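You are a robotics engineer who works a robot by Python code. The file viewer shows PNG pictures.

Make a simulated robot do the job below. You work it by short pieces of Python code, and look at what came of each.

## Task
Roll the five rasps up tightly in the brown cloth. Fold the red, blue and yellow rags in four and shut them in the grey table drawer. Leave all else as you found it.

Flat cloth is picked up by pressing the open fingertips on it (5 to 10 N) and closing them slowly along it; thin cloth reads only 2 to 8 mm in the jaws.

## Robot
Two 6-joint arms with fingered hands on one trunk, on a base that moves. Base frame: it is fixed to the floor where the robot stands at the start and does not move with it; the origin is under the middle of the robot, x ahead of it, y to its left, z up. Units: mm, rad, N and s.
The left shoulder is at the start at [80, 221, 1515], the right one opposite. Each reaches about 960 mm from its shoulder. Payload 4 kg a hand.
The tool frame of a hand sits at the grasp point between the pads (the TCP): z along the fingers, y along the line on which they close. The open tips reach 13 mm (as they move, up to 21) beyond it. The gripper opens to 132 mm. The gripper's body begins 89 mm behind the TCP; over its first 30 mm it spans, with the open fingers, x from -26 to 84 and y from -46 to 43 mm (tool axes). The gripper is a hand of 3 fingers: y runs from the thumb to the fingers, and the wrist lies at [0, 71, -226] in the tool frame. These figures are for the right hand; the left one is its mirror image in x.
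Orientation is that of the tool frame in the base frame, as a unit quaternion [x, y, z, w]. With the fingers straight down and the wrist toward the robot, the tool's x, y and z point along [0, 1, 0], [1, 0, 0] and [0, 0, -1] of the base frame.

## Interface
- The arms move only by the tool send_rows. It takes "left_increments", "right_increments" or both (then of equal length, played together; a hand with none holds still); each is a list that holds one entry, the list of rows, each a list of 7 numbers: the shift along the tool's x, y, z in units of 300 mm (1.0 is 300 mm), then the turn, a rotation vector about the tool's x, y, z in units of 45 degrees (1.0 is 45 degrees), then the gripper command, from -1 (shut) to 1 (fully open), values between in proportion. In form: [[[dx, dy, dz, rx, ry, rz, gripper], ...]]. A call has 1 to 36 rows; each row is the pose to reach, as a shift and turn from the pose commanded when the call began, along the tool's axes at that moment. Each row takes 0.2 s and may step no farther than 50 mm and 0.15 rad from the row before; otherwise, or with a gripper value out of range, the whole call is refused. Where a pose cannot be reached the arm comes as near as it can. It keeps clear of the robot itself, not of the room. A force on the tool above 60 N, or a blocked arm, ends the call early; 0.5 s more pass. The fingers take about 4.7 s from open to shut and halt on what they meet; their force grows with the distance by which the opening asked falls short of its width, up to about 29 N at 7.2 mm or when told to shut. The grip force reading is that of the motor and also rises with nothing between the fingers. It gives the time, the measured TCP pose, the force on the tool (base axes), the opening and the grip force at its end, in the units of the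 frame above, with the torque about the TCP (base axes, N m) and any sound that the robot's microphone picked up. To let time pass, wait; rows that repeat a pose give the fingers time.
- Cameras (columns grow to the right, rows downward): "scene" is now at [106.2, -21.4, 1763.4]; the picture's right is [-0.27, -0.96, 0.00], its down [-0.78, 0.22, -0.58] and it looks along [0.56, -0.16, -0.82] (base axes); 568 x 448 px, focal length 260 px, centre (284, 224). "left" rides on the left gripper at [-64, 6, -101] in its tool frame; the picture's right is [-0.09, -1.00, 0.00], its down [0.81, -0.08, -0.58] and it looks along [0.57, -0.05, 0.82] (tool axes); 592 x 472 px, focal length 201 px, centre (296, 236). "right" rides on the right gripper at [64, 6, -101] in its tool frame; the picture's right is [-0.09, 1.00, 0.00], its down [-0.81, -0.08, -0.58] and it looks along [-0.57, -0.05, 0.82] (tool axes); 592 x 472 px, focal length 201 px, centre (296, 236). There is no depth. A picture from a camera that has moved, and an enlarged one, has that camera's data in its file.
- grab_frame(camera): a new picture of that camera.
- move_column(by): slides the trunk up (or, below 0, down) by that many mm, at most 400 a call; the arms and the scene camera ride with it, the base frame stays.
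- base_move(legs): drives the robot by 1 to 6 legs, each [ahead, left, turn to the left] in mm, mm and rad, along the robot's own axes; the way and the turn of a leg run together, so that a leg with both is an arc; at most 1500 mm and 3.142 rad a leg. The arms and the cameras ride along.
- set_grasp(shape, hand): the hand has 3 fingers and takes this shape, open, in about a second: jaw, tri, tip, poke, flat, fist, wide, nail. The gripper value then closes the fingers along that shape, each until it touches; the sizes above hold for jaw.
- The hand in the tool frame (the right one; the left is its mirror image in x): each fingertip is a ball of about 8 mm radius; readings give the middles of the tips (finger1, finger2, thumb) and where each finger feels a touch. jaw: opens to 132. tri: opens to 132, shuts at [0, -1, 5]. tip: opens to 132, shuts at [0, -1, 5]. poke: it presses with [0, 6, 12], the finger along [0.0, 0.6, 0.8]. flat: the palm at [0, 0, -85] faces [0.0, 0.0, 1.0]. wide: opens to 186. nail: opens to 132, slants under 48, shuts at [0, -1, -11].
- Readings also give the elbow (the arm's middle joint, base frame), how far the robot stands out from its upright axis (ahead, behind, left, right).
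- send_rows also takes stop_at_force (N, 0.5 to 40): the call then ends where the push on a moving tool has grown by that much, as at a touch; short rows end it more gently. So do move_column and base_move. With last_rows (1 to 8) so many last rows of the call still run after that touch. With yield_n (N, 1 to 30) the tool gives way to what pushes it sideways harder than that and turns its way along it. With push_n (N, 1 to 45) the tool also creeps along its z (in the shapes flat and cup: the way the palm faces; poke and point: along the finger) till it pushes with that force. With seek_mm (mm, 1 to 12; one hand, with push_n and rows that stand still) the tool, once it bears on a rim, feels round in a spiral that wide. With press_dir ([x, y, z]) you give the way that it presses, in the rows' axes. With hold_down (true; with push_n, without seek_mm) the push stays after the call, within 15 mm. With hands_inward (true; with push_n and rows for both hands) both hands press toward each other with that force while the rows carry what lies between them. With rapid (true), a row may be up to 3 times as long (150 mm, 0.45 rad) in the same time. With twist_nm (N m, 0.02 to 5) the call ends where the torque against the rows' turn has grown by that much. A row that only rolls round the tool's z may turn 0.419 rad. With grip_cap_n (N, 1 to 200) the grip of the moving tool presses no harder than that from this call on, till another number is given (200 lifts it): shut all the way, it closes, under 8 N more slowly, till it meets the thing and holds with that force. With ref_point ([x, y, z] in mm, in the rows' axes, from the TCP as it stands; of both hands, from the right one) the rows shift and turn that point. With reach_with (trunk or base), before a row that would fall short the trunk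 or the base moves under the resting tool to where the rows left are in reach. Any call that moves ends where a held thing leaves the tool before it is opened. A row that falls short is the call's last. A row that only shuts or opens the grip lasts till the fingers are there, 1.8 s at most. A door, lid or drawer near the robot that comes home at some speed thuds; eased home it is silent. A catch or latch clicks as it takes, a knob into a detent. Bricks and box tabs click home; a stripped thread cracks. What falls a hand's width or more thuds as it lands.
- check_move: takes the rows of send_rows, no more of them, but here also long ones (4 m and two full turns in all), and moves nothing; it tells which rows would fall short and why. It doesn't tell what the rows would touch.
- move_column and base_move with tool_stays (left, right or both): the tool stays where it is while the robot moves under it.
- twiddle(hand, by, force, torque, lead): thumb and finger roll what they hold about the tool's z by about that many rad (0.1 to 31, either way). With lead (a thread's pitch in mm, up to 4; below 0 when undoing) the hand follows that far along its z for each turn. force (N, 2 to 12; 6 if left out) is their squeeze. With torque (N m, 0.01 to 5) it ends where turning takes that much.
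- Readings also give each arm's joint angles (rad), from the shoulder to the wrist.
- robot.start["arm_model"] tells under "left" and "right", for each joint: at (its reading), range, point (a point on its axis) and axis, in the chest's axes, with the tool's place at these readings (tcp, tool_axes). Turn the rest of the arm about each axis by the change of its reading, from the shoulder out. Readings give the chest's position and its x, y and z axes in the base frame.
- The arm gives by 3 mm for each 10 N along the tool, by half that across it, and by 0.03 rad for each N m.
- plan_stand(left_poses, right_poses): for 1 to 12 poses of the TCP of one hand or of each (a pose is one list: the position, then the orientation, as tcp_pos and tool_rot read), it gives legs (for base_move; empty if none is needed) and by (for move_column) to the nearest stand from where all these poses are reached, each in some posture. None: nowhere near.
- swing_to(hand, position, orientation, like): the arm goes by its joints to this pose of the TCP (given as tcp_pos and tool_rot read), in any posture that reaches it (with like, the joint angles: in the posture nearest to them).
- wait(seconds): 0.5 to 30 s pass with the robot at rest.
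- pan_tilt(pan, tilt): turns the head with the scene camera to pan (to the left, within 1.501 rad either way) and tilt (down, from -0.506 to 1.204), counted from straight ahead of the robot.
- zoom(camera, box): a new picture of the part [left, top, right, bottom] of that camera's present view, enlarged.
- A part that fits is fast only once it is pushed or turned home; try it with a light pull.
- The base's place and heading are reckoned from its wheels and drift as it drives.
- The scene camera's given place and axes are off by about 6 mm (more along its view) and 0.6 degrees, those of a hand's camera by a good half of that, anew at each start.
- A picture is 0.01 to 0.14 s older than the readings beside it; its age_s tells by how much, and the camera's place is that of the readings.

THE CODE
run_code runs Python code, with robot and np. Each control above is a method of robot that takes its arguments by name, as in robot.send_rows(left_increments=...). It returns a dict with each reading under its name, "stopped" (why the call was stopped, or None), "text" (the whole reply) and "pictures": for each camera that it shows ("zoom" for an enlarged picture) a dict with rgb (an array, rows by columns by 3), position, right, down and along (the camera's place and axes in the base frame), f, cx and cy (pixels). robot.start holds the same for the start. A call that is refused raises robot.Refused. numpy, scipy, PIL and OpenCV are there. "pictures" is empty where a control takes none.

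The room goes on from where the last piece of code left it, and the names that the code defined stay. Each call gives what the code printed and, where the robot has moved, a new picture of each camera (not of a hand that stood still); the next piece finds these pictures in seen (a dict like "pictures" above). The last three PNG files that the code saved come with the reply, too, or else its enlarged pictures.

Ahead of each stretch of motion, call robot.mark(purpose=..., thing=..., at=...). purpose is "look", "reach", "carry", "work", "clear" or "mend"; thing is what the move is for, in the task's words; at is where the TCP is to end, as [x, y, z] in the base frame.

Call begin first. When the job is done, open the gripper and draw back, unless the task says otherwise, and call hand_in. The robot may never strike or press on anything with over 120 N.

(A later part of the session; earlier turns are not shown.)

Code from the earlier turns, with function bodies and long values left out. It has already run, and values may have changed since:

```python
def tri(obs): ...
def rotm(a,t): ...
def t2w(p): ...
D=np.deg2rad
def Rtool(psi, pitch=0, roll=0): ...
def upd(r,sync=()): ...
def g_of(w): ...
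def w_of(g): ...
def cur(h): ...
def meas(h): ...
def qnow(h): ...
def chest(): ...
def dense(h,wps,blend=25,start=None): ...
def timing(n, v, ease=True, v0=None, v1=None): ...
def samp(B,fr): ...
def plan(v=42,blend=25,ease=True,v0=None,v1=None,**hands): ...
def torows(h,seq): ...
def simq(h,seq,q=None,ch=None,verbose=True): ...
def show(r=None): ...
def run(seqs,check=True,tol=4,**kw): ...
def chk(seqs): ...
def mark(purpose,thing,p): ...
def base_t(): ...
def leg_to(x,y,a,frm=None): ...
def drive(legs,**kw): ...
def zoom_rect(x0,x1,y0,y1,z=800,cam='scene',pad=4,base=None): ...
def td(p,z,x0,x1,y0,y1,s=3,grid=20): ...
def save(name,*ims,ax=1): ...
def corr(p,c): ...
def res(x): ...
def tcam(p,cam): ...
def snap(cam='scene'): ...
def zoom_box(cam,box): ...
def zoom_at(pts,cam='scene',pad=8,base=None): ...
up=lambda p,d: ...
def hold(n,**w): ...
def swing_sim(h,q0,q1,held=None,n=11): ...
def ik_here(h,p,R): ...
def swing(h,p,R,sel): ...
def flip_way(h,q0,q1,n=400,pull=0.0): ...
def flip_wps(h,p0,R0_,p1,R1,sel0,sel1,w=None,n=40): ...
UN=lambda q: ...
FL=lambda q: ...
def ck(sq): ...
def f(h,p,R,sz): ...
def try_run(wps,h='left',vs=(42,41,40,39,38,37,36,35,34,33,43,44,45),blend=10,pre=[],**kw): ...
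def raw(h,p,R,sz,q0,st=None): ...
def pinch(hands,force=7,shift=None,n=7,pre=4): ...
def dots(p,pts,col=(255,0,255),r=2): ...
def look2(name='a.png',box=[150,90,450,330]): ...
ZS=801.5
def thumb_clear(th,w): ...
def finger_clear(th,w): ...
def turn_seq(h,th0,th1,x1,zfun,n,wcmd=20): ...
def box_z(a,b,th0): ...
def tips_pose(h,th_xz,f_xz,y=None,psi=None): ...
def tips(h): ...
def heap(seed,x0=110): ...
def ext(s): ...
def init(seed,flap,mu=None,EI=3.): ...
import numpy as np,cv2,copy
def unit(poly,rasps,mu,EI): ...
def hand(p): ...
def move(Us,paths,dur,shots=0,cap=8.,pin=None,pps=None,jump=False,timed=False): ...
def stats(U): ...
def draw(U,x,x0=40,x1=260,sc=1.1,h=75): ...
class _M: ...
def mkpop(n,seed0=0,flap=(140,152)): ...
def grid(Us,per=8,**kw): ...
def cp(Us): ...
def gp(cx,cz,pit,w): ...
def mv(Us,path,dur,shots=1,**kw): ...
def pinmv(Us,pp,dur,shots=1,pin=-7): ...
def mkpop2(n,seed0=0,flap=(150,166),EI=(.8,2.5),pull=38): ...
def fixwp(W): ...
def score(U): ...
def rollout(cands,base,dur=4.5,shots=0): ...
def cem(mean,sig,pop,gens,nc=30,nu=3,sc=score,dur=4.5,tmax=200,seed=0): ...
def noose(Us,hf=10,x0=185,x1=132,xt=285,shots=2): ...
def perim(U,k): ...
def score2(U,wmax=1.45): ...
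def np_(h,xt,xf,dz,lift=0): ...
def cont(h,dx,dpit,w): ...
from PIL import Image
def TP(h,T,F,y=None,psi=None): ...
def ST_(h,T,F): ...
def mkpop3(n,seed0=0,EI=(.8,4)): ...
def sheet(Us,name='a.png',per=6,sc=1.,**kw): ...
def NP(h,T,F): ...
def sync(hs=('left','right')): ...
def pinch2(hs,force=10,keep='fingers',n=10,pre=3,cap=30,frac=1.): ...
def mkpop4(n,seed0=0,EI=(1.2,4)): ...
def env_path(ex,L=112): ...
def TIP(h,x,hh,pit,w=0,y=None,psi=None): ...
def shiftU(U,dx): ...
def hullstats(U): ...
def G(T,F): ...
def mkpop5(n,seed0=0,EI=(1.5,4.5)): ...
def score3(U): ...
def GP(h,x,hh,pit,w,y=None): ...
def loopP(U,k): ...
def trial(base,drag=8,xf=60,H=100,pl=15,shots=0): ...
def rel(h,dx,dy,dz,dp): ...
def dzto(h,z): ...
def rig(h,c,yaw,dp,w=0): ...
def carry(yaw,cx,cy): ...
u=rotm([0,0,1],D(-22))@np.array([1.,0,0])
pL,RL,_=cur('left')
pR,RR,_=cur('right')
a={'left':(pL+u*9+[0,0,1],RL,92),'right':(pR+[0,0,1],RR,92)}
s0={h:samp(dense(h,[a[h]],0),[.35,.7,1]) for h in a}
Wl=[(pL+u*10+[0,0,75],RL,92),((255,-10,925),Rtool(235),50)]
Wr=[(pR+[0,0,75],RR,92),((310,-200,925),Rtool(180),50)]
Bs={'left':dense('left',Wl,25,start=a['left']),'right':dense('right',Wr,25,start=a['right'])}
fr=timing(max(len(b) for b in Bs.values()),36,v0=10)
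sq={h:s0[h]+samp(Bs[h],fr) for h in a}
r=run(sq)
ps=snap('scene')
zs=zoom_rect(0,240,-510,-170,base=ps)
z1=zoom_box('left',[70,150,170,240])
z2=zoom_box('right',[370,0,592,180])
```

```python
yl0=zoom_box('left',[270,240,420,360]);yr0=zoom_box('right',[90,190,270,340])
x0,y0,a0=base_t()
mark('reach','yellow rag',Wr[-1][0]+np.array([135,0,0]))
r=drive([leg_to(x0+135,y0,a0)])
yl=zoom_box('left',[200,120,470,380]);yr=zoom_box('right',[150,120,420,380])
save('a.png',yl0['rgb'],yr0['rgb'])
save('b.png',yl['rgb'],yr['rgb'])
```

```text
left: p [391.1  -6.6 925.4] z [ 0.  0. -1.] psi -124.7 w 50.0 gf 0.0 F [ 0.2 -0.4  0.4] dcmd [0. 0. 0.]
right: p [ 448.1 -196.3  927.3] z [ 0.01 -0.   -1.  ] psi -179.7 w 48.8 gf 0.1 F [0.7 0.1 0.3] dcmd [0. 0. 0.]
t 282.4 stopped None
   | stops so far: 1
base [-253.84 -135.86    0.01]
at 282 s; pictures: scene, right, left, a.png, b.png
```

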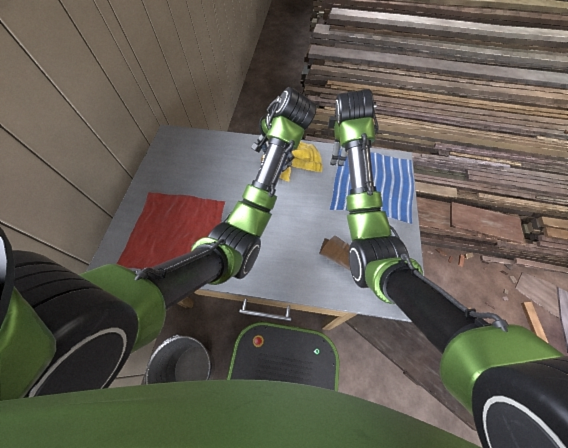

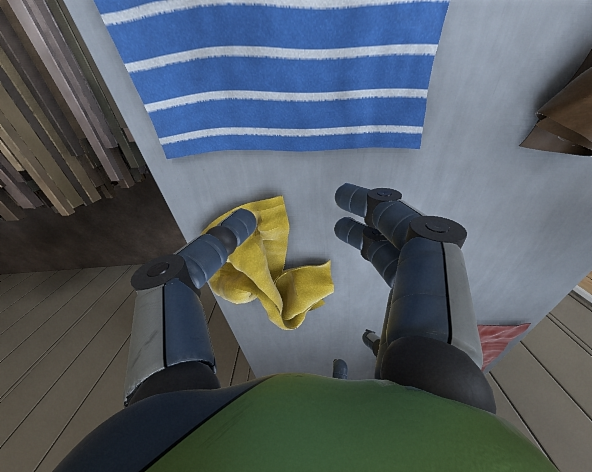

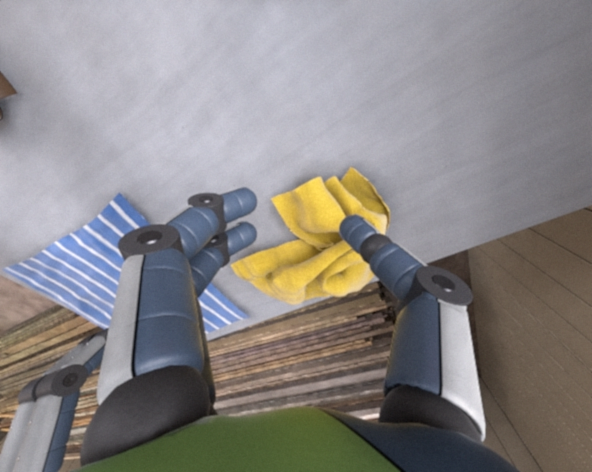

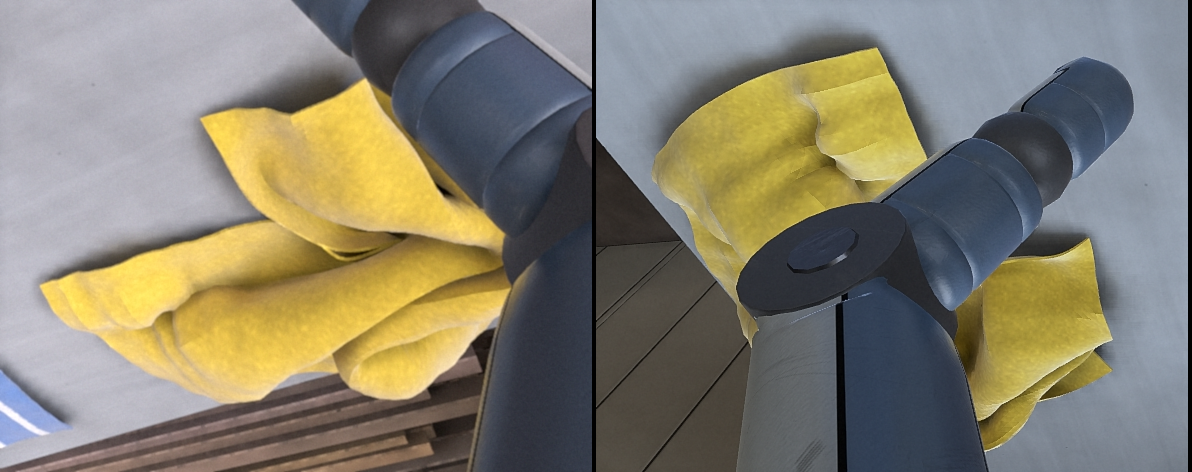

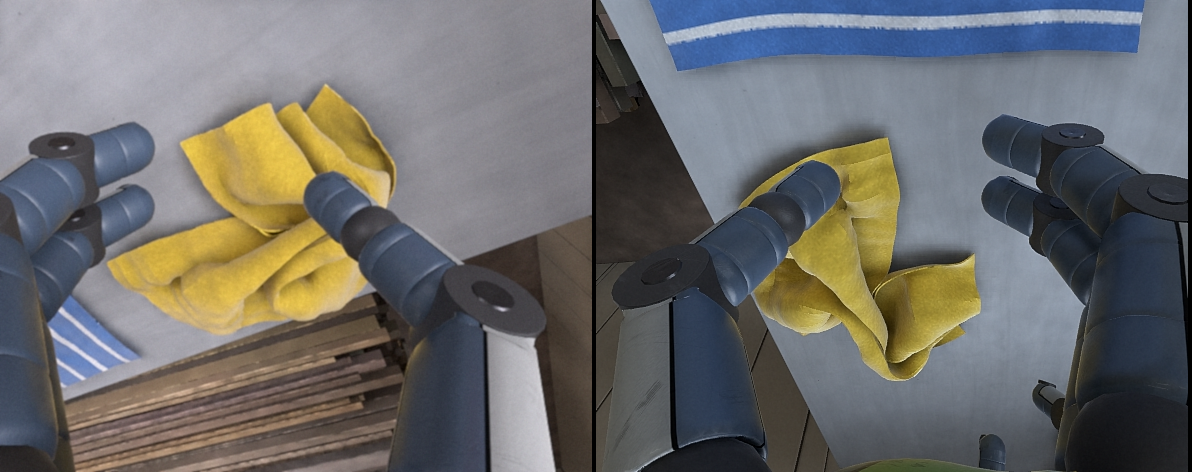

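```python
def T3(obs): 
    o=tri(obs);return o
o=596
A=tri([(yl,180,142),(yr,975-o,253)]);B=tri([(yl,107,264),(yr,887-o,137)]);Dd=tri([(yl,327,83),(yr,964-o,335)])
A0=tri([(yl0,200,119),(yr0,1090-o,238)]);B0=tri([(yl0,40,285),(yr0,877-o,47)])
P1=tri([(yl,271,103),(yr,981-o,312)])
for n,v in zip('A B D A0 B0 P1'.split(),(A,B,Dd,A0,B0,P1)):print(n,v)
yl2=zoom_box('left',[262,160,362,255]);yr2=zoom_box('right',[260,245,350,325]);yr3=zoom_box('right',[215,185,305,265]);yl3=zoom_box('left',[222,230,322,310])
Image.fromarray(np.vstack([np.hstack([yl2['rgb'],yr2['rgb']]),np.hstack([yl3['rgb'],yr3['rgb']])])).save('c.png')
save('a.png',td(yl,ZS+5,380,620,-190,90,s=2.4),td(yr,ZS+5,380,620,-190,90,s=2.4))
```

```text
A (array([409.78, -51.97, 799.79]), [np.float64(0.4826458551067991), np.float64(0.48264585510677016)])
B (array([ 469.89, -163.5 ,  803.75]), [np.float64(0.8183365588684136), np.float64(0.8183365588683377)])
D (array([419.47,  46.93, 807.32]), [np.float64(0.802457956734377), np.float64(0.8024579567343824)])
A0 (array([408.44, -55.15, 801.2 ]), [np.float64(1.2073457060293695), np.float64(1.207345706029352)])
B0 (array([ 467.01, -166.04,  802.95]), [np.float64(1.379066430869906), np.float64(1.3790664308699556)])
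P1 (array([408.07,  11.82, 811.71]), [np.float64(3.749507747736386), np.float64(3.7495077477363696)])
at 282 s; pictures: c.png, a.png
```

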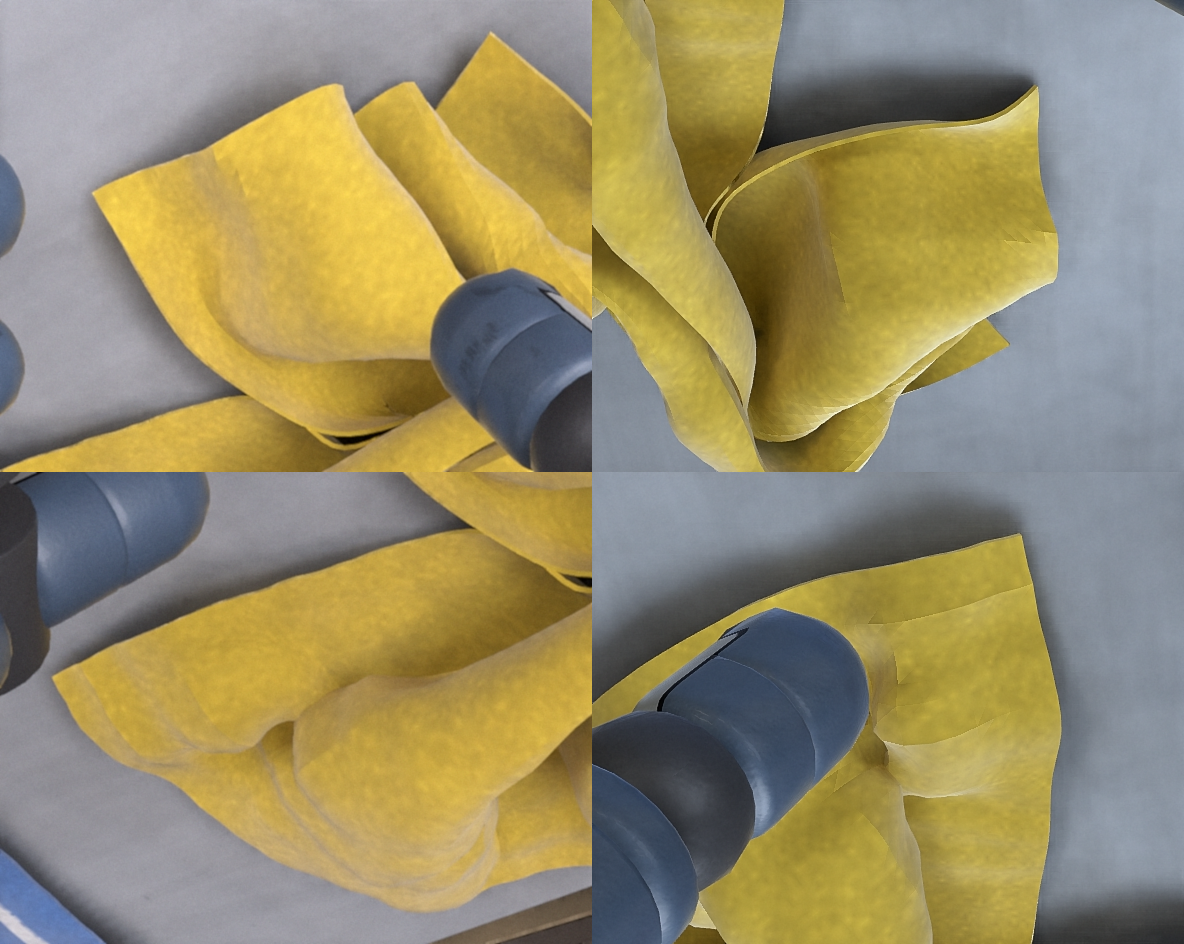

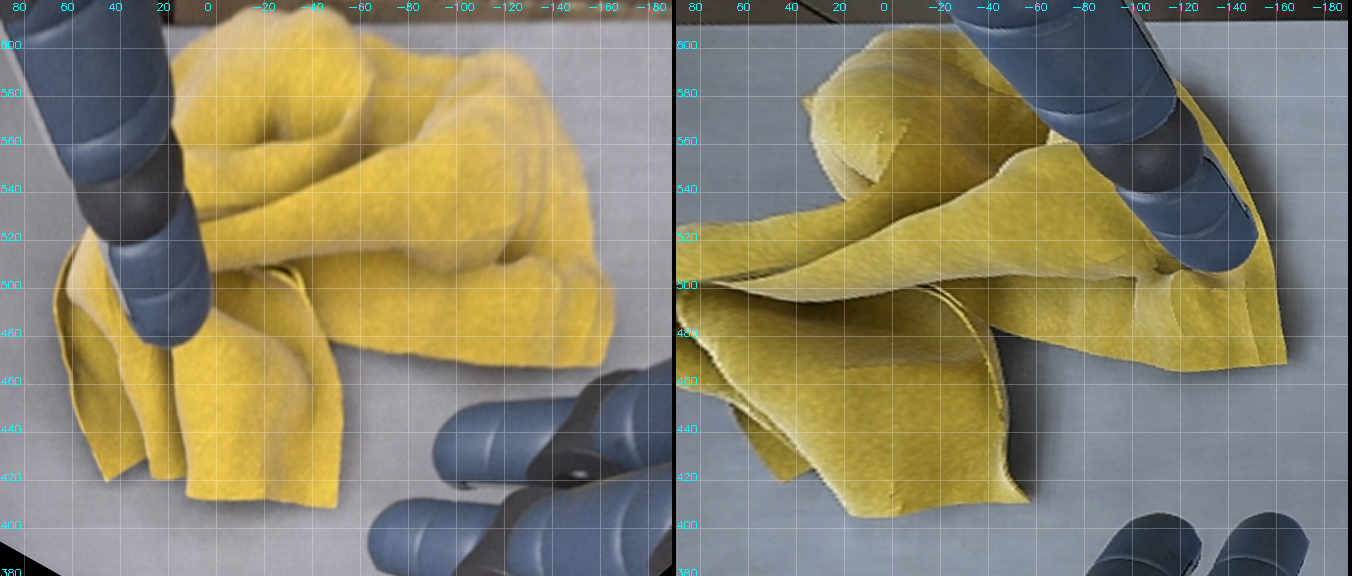

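```python
sync()
def PP(h,x,y,psi,w,hh=10.5,tilt=.8):
    # tips level at height hh, centre (x,y); tilt>0 lowers the thumb a little
    R=Rtool(psi);R=R@rotm([1,0,0],-D(tilt))
    p=np.array([x,y,ZS+hh])-R@np.array([0,-.5,4.6]);return p,R,w
p_,R_,_=PP('right',507,-141,180,45);print(p_,p_+R_@[0,-31,4],p_+R_@[12,31,5])
sq=plan(right=[(up(p_,45),R_,45),(p_,R_,45)],v=30,blend=18,v1=5)
print(ck(sq))
mark('reach','yellow rag',p_)
r=run(sq);show(r);print(tips('right')-[0,0,ZS])
save('b.png',zoom_box('right',[170,110,420,340])['rgb'])
```

```text
[ 506.56 -141.    816.61] [ 537.51 -141.    812.17] [ 475.5  -153.    812.04]
every row is in reach
  right: rows 8 err 0.0 margins [1.53 1.33 0.66 2.59 0.69 0.13] maxdq 0.17 elbowz 1038 qend [-0.33  0.83  0.69 -0.28 -0.88 -2.7 ]
left: p [391.7  -6.5 924.9] z [ 0.  0. -1.] psi -124.7 w 50.0 gf 0.1 F [-0.1 -0.1  0.2] dcmd [ 0.6  0.2 -0.5]
right: p [ 507.  -140.   816.1] z [-0.01  0.   -1.  ] psi -179.8 w 44.8 gf 0.1 F [ 0.6 -0.2  0.8] dcmd [ 0.4  1.  -0.5]
t 284.3 stopped None
   | right joints allow a turn about the tool's z of: [0.524, -0.175]
   | stops so far: 1
[[ 475.9 -151.8   10.9]
 [ 475.2 -128.8    9. ]
 [ 538.4 -139.7   10.1]]
at 284 s; pictures: scene, right, b.png
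```

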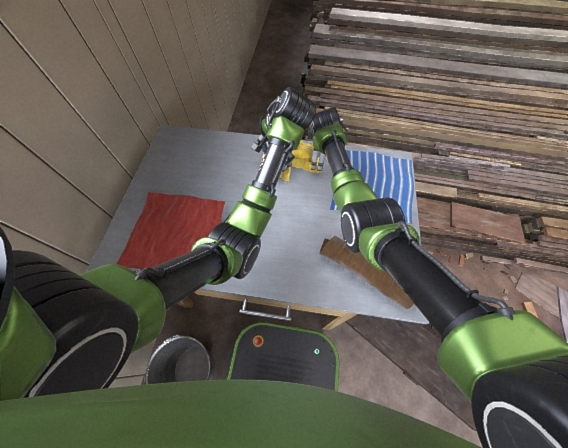

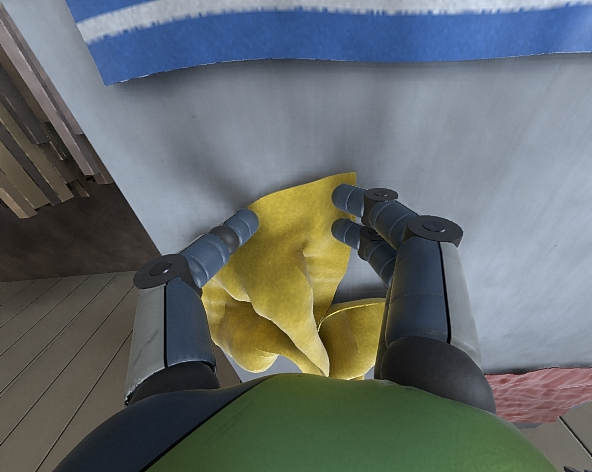

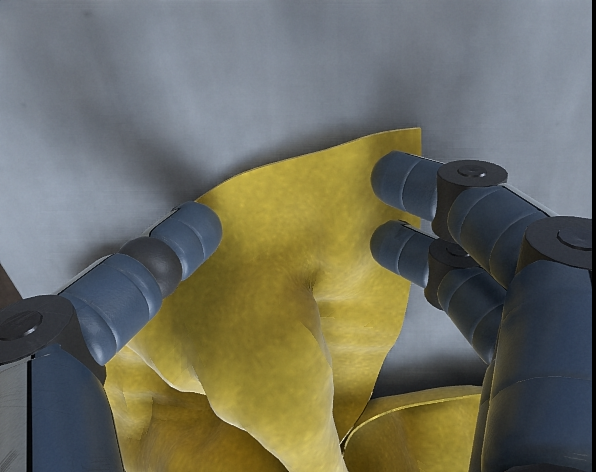

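```python
mark('work','pinch a corner of the yellow rag',cur('right')[0])
r=pinch2(('right',),force=9,keep='thumb',frac=.5,n=9,pre=3);print(tips('right')-[0,0,ZS])
save('b.png',zoom_box('right',[170,110,420,340])['rgb'],zoom_box('left',[200,140,430,330])['rgb'])
```

```text
left: p [391.2  -6.5 925.4] z [ 0.  0. -1.] psi -124.7 w 50.0 gf 0.0 F [ 0.1 -0.1  0. ] dcmd [0.1 0.1 0. ]
right: p [ 519.2 -139.5  811.8] z [-0.01  0.   -1.  ] psi -179.7 w 14.6 gf 28.7 F [-1.8 -0.7  8.9] dcmd [-0.3 -0.1  2.7]
t 287.2 stopped None
   | left_mean force: [0.18, -0.26, 0.14]
   | right_mean force: [-1.79, -0.28, 8.89]
   | right joints allow a turn about the tool's z of: [0.175, -0.175]
   | stops so far: 1
[[ 509.1 -151.1    8.6]
 [ 509.1 -128.     7.1]
 [ 524.7 -140.    11.6]]
at 287 s; pictures: scene, right, b.png
```

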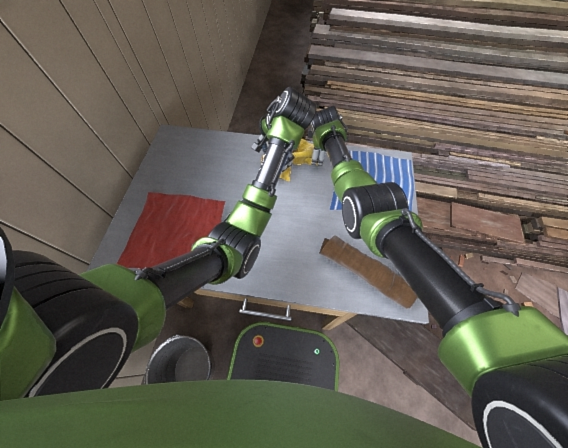

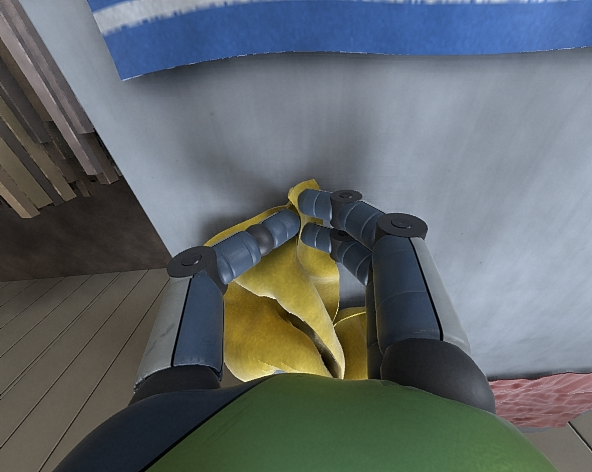

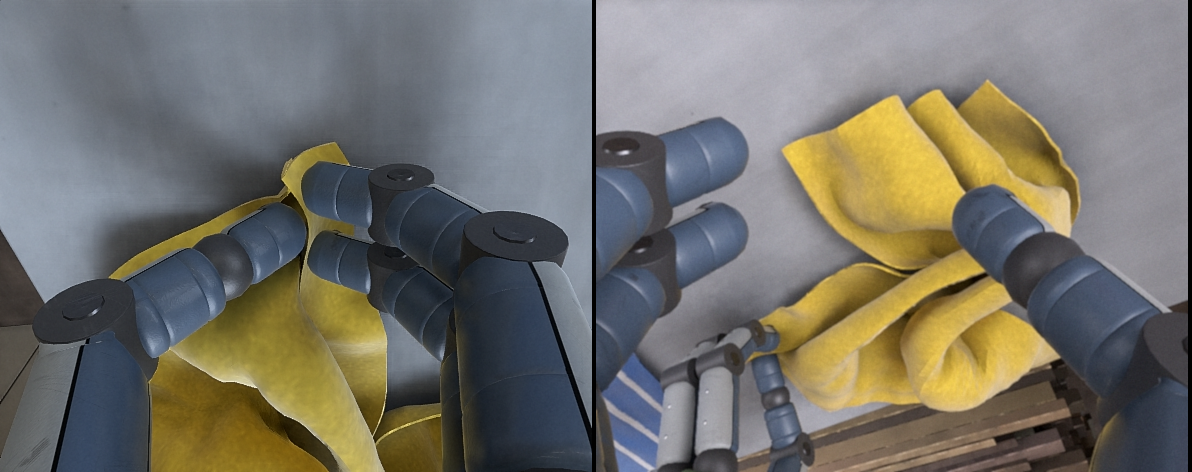

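```python
pR,RR,_=cur('right')
pA,RA,_=PP('left',445,-38,196,45,hh=55)
W={'right':[(pR+[-2,-4,18],RR,0),((495,-195,858),Rtool(176),0)],'left':[(pA,RA,45)]}
sq=plan(**W,v=28,blend=10)
print(ck(sq))
mark('reach','yellow rag, second corner',pA)
r=run(sq);show(r)
yl=zoom_box('left',[180,110,450,370]);yr=zoom_box('right',[200,180,440,400])
save('b.png',yl['rgb'],yr['rgb'])
save('a.png',td(yl,ZS+3,380,560,-140,90,s=3.4),td(yr,ZS+3,380,560,-140,90,s=3.4))
```

```text
every row is in reach
  right: rows 11 err 0.1 margins [1.54 1.25 0.48 2.58 0.92 0.24] maxdq 0.08 elbowz 1061 qend [-0.27  0.7   1.05 -0.24 -1.09 -2.76]
  left: rows 11 err 0.1 margins [1.58 1.61 1.04 2.2  0.27 0.4 ] maxdq 0.06 elbowz 1019 qend [-0.26  0.55  1.31 -0.34 -1.27 -2.61]
left: p [444.4 -38.2 860.5] z [-0.01  0.   -1.  ] psi -163.6 w 45.0 gf 0.1 F [-0.1  0.1  0.3] dcmd [-0.2 -0.1 -0.6]
right: p [ 493.2 -196.2  856.3] z [-0.01 -0.   -1.  ] psi 175.9 w 11.2 gf 29.8 F [0.7 0.2 0.4] dcmd [-1.8 -1.2 -1.7]
t 290.0 stopped None
   | left joints allow a turn about the tool's z of: [0.349, -1.745]
   | right joints allow a turn about the tool's z of: [1.222, -0.175]
   | stops so far: 1
at 290 s; pictures: scene, right, left, b.png, a.png
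```

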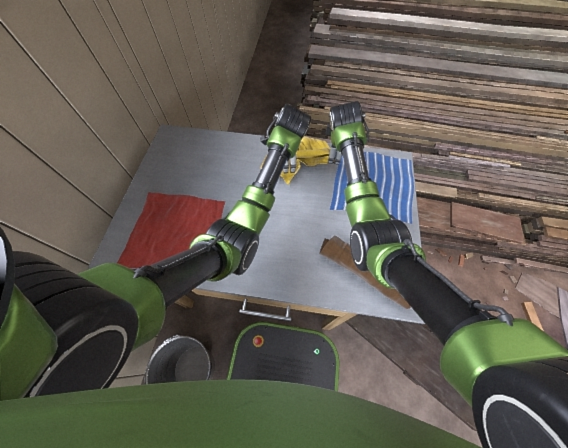

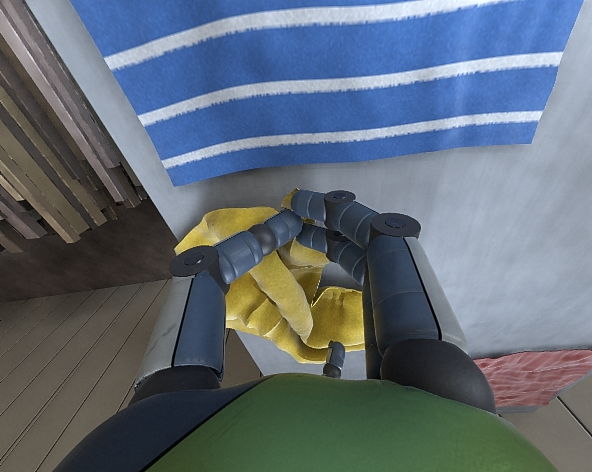

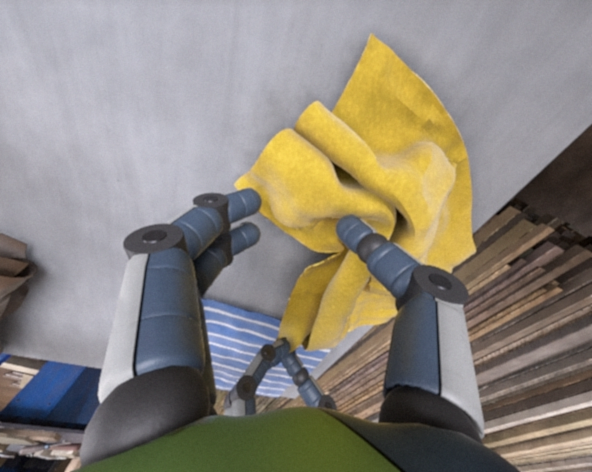

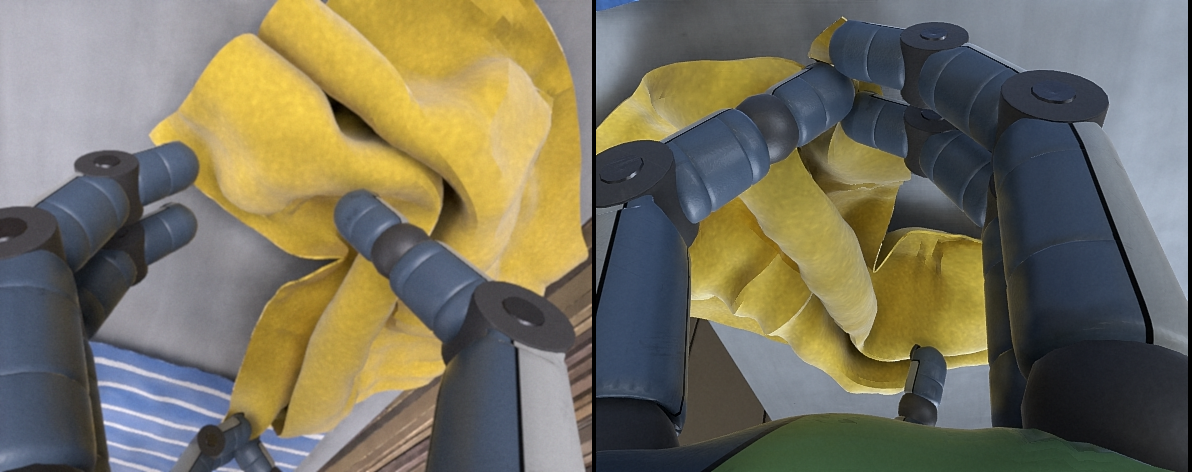

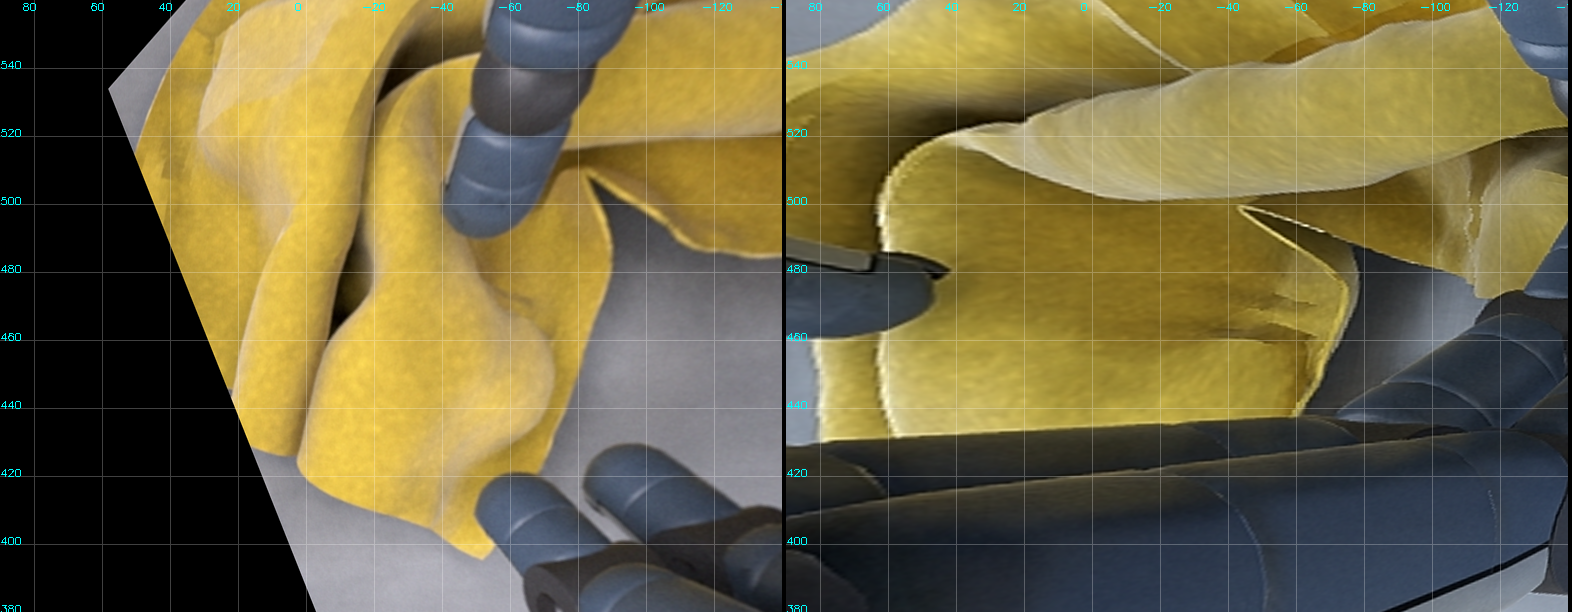

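```python
ps=snap('scene');zy=zoom_rect(380,620,-200,110,z=820,base=ps)
yl=zoom_box('left',[215,100,395,280]);yr=zoom_box('right',[285,265,385,365])
save('a.png',np.array(Image.fromarray(zy['rgb']).resize((1136,896),Image.LANCZOS)))
save('b.png',yl['rgb'],yr['rgb'])
save('c.png',td(zy,ZS+3,380,560,-140,90,s=3.4),td(yl,ZS+3,380,560,-140,90,s=3.4))
print(zy['position'],yl['position'],yr['position'])
```

```text
[-143.22 -123.49 1556.24] [422.06  22.35 961.3 ] [ 483.64 -261.07  959.85]
at 290 s; pictures: a.png, b.png, c.png
```

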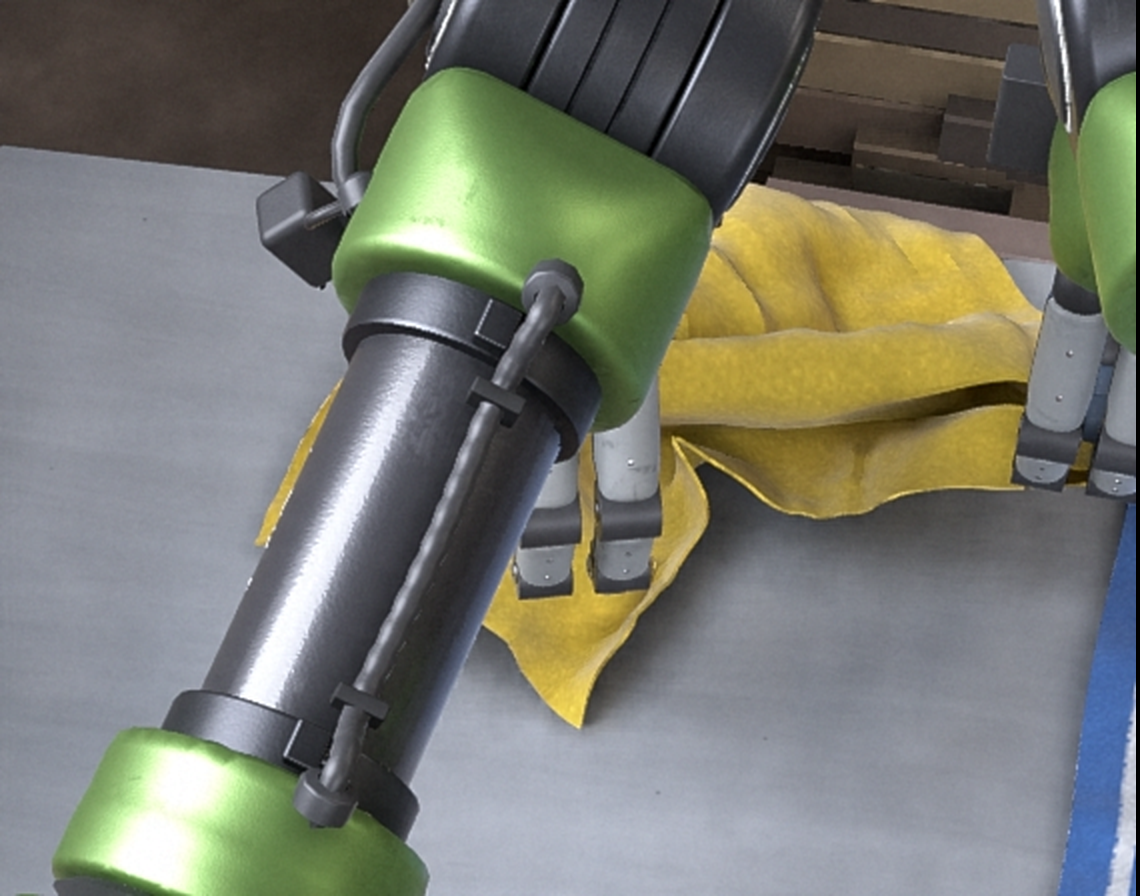

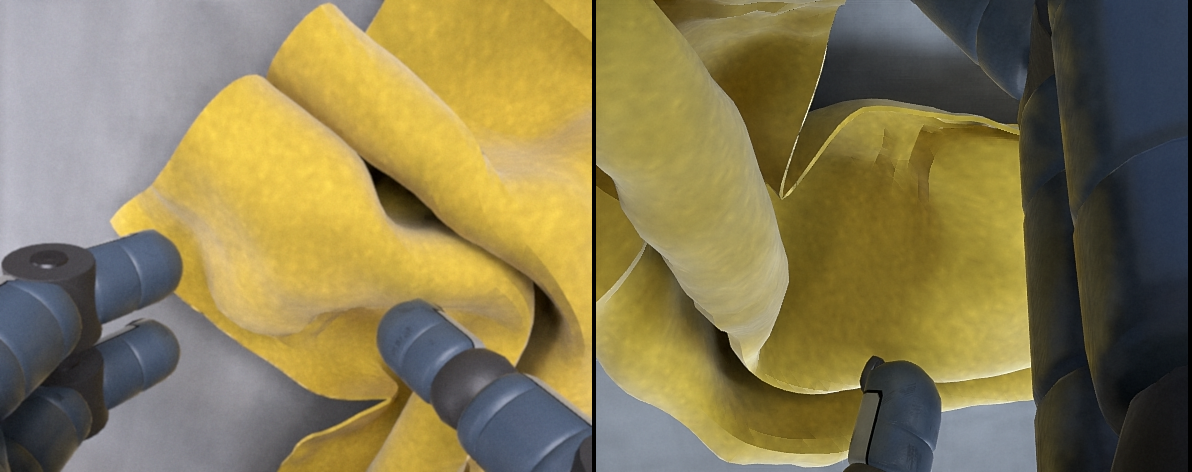

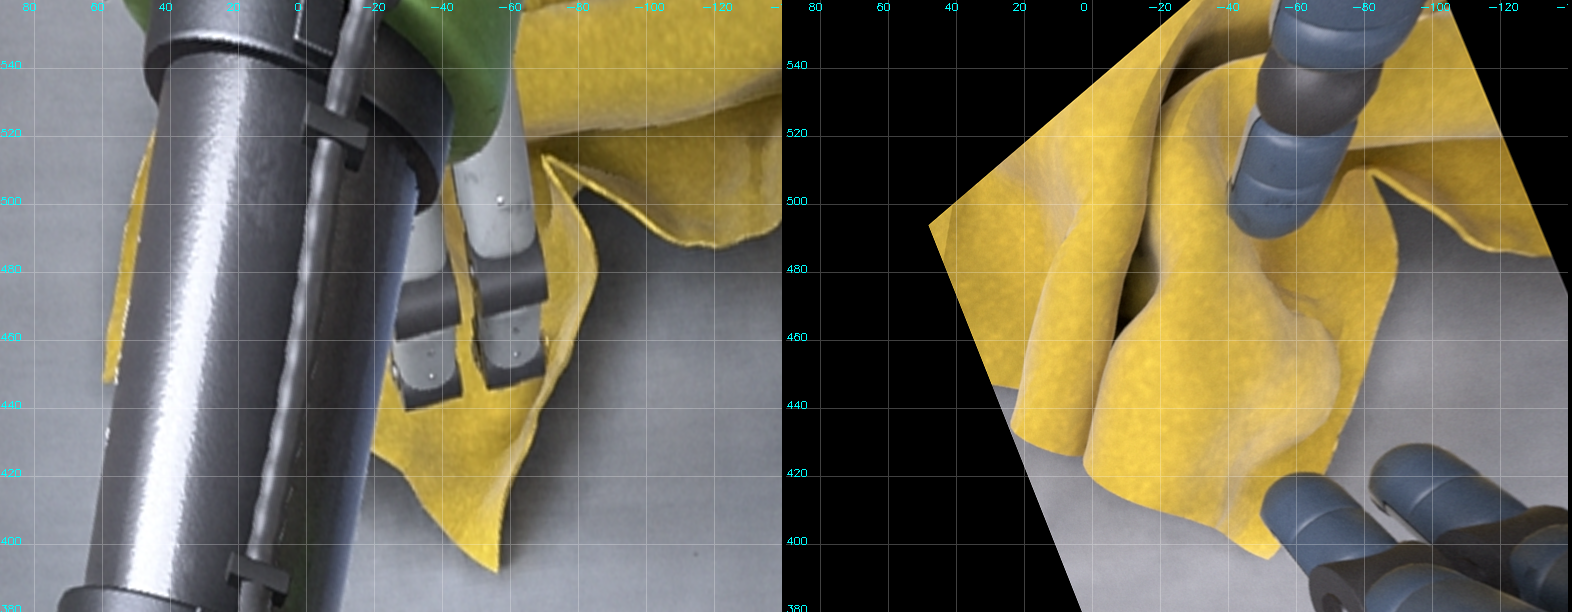

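```python
p_,R_,_=PP('left',439,-59,181,42)
sq=plan(left=[(up(p_,25),R_,42),(p_,R_,42)],v=20,blend=10,v1=5)
print(ck(sq))
mark('reach','yellow rag, second corner',p_)
r=run(sq);show(r);print(tips('left')-[0,0,ZS])
a_=zoom_box('left',[170,100,420,340])
if not r['stopped'] and tips('left')[:,2].max()-ZS<13:
    mark('work','pinch a corner of the yellow rag',p_)
    r=pinch2(('left',),force=9,keep='thumb',frac=.5,n=8,pre=3);print(tips('left')-[0,0,ZS])
save('b.png',a_['rgb'],zoom_box('left',[170,100,420,340])['rgb'])
```

```text
every row is in reach
  left: rows 8 err 0.0 margins [1.6  1.62 1.22 2.53 0.74 0.16] maxdq 0.06 elbowz 1014 qend [-0.27  0.51  1.26 -0.2  -1.11 -2.83]
left: p [439.1 -58.5 816.3] z [-0.02  0.   -1.  ] psi -178.8 w 40.7 gf 0.0 F [-0.  -0.8  0.7] dcmd [ 0.5  0.5 -0.3]
right: p [ 493.5 -196.   856.5] z [-0.01 -0.   -1.  ] psi 175.9 w 11.2 gf 28.9 F [0.4 0.3 0.4] dcmd [-1.5 -1.  -1.5]
t 292.1 stopped None
   | left joints allow a turn about the tool's z of: [0.0, -0.873]
   | stops so far: 1
[[409.8 -47.9  10.4]
 [410.2 -71.4   9.8]
 [468.7 -58.5  10.4]]
left: p [449.6 -59.1 811.8] z [-0.02  0.   -1.  ] psi -178.8 w 11.3 gf 29.6 F [-2.1 -0.5  8.1] dcmd [-0.3 -0.1  2.4]
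right: p [ 493.1 -196.2  856.7] z [-0.01 -0.   -1.  ] psi 175.9 w 11.2 gf 29.5 F [1.3 0.1 0.8] dcmd [-1.9 -1.2 -1.3]
t 295.0 stopped None
   | left_mean force: [-2.47, -0.22, 9.19]
   | right_mean force: [1.09, 0.23, 0.75]
   | left joints allow a turn about the tool's z of: [0.0, -0.873]
   | stops so far: 1
[[440.3 -47.    8.3]
 [443.5 -70.7   8.4]
 [452.6 -58.6  12.3]]
at 295 s; pictures: scene, left, b.png
```

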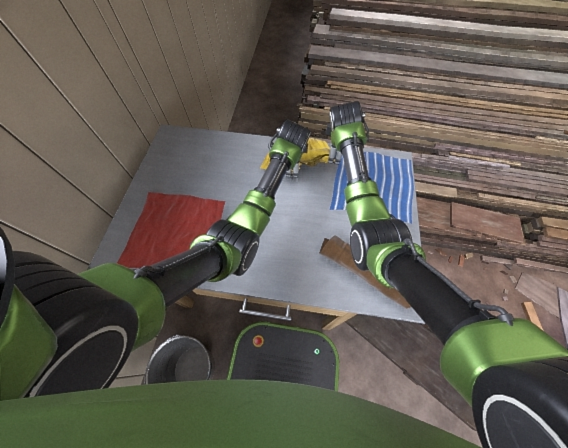

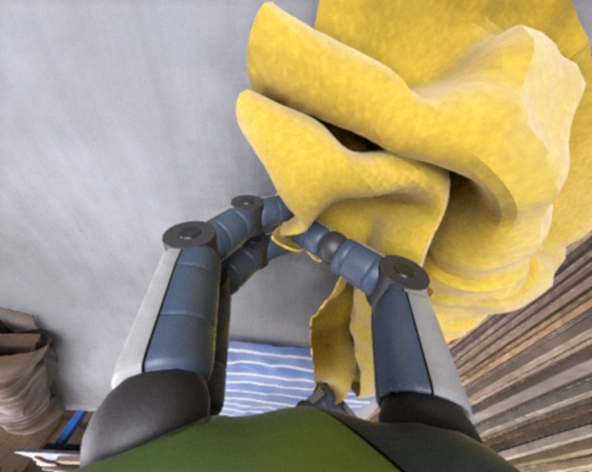

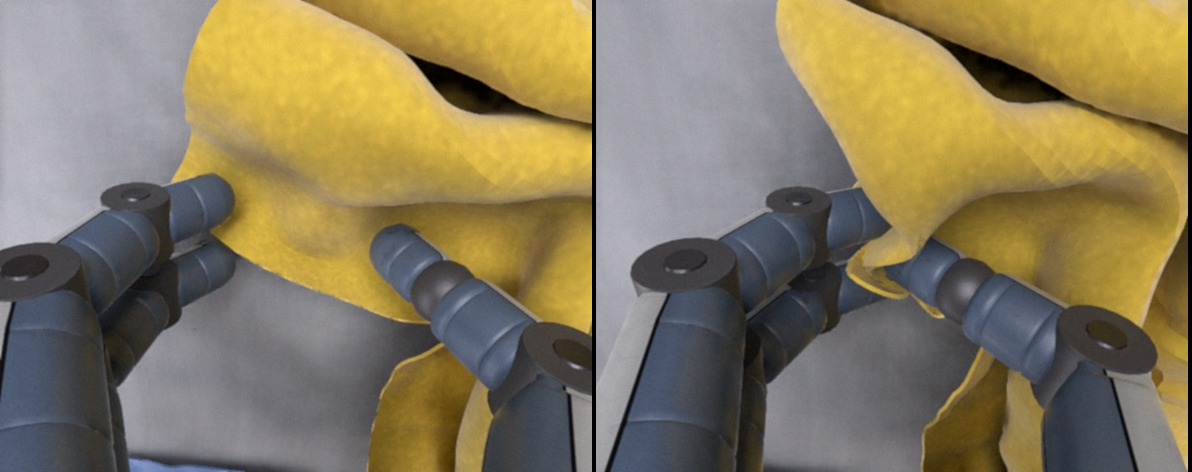

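```python
sync()
def HP(x,y,z,psi,pit,w=0): return (np.array([x,y,z],float),Rtool(psi,pit),w)
W={'left':[HP(448,-52,845,183,0),HP(425,-5,930,188,-10),HP(400,40,1020,190,-25),HP(390,50,1090,190,-35)],
   'right':[HP(485,-192,875,177,0),HP(440,-160,935,179,-10),HP(402,-128,1020,180,-25),HP(390,-122,1090,180,-35)]}
sq=plan(**W,v=28,blend=25,v0=6)
for h in sq: simq(h,sq[h])
print(ck(sq))
mark('work','spread the yellow rag',W['right'][-1][0])
r=run(sq);show(r)
ps=snap('scene')
save('a.png',np.array(Image.fromarray(zoom_box('scene',[220,40,400,200])['rgb']).resize((1136,896),Image.LANCZOS)))
```

```text
left: rows 15 err 0.1 margins [1.6  1.45 0.34 2.6  0.73 0.11] maxdq 0.11 elbowz 976 qend [-0.14  0.3   2.23 -0.25 -1.24 -2.89]
  right: rows 15 err 0.1 margins [1.31 1.47 0.54 2.29 0.75 0.22] maxdq 0.12 elbowz 996 qend [-0.56  0.42  2.02 -0.58 -1.24 -2.77]
every row is in reach
  left: rows 15 err 0.1 margins [1.6  1.45 0.34 2.6  0.73 0.11] maxdq 0.11 elbowz 976 qend [-0.14  0.3   2.23 -0.25 -1.24 -2.89]
  right: rows 15 err 0.1 margins [1.31 1.47 0.54 2.29 0.75 0.22] maxdq 0.12 elbowz 996 qend [-0.56  0.42  2.02 -0.58 -1.24 -2.77]
left: p [ 388.6   52.3 1087.3] z [ 0.58 -0.01 -0.82] psi -168.0 w 9.7 gf 28.9 F [-1.4  0.7  0.7] dcmd [-1.4  2.3 -2.7]
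right: p [ 389.2 -120.9 1089.4] z [ 0.58 -0.01 -0.82] psi 179.8 w 10.4 gf 28.8 F [-0.1  0.7  1.3] dcmd [-0.8  1.1 -0.6]
t 298.6 stopped None
   | left joints allow a turn about the tool's z of: [0.0, -1.396]
   | right joints allow a turn about the tool's z of: [1.396, -0.175]
   | stops so far: 1
at 299 s; pictures: scene, right, left, a.png
```

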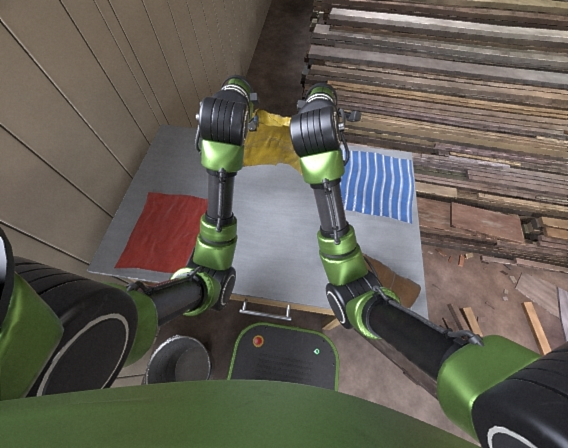

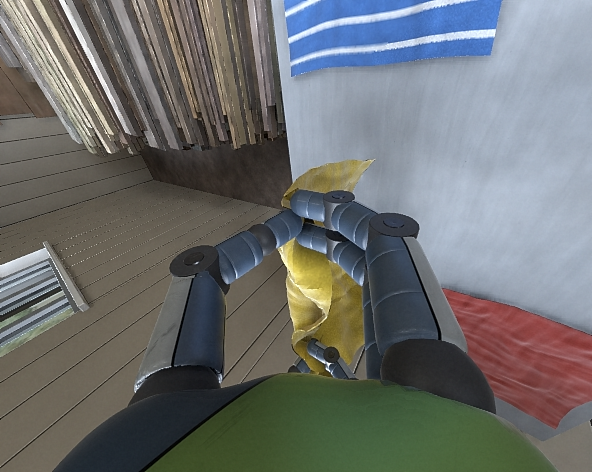

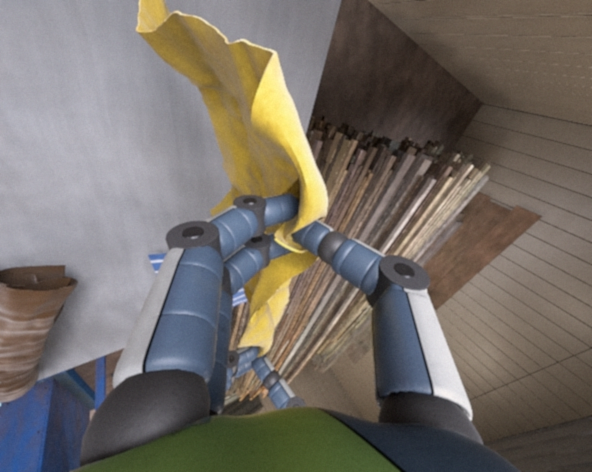

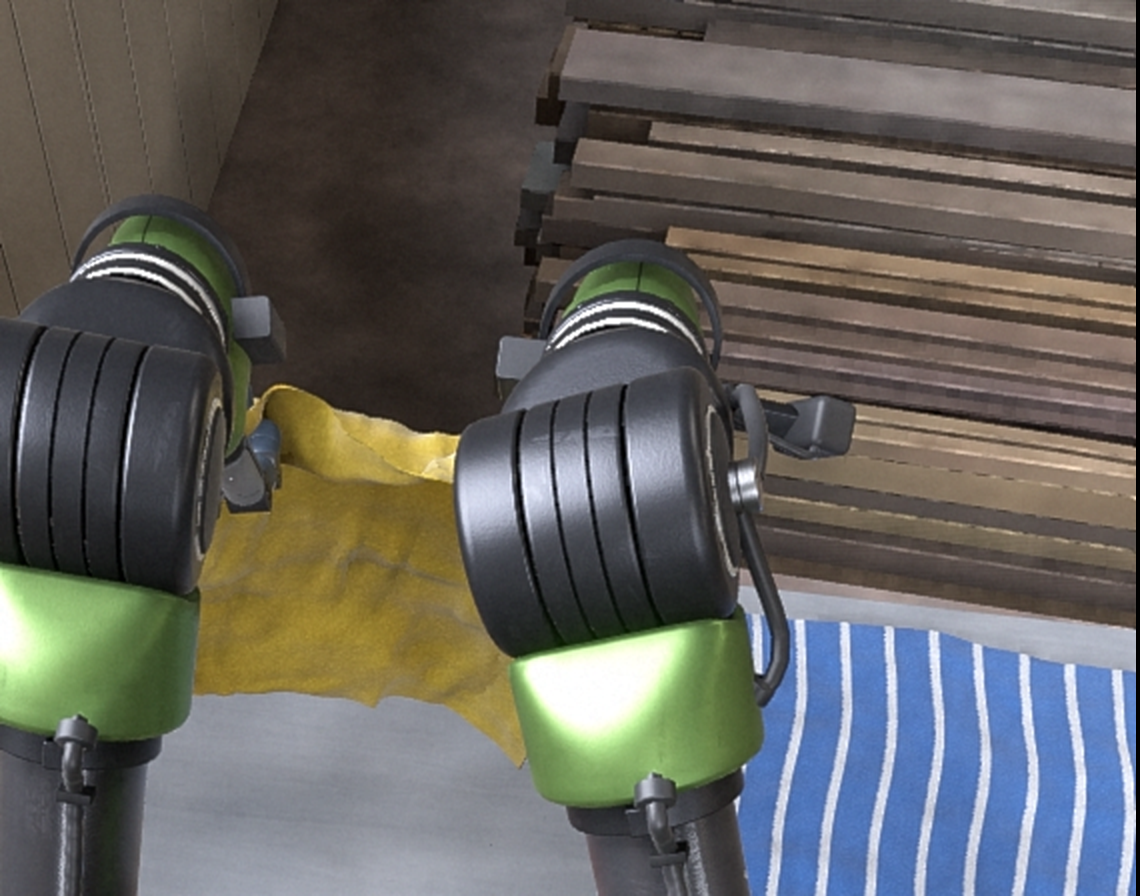

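```python
yl=zoom_box('left',[110,0,370,270]);yr=zoom_box('right',[250,140,410,380])
save('b.png',yl['rgb'],yr['rgb'])
zs=zoom_box('scene',[230,95,320,185]);save('a.png',zs['rgb'])
pl=snap('left');pr=snap('right')
print(pl['position'],pr['position'])
print(tri([(pr,375,159),(ps,304,176)]))
```

```text
[ 317.08  115.45 1158.98] [ 324.83 -185.75 1170.88]
(array([415.94, -99.44, 839.34]), [np.float64(5.293158534337897), np.float64(5.293158534337849)])
at 301 s; pictures: b.png, a.png
```

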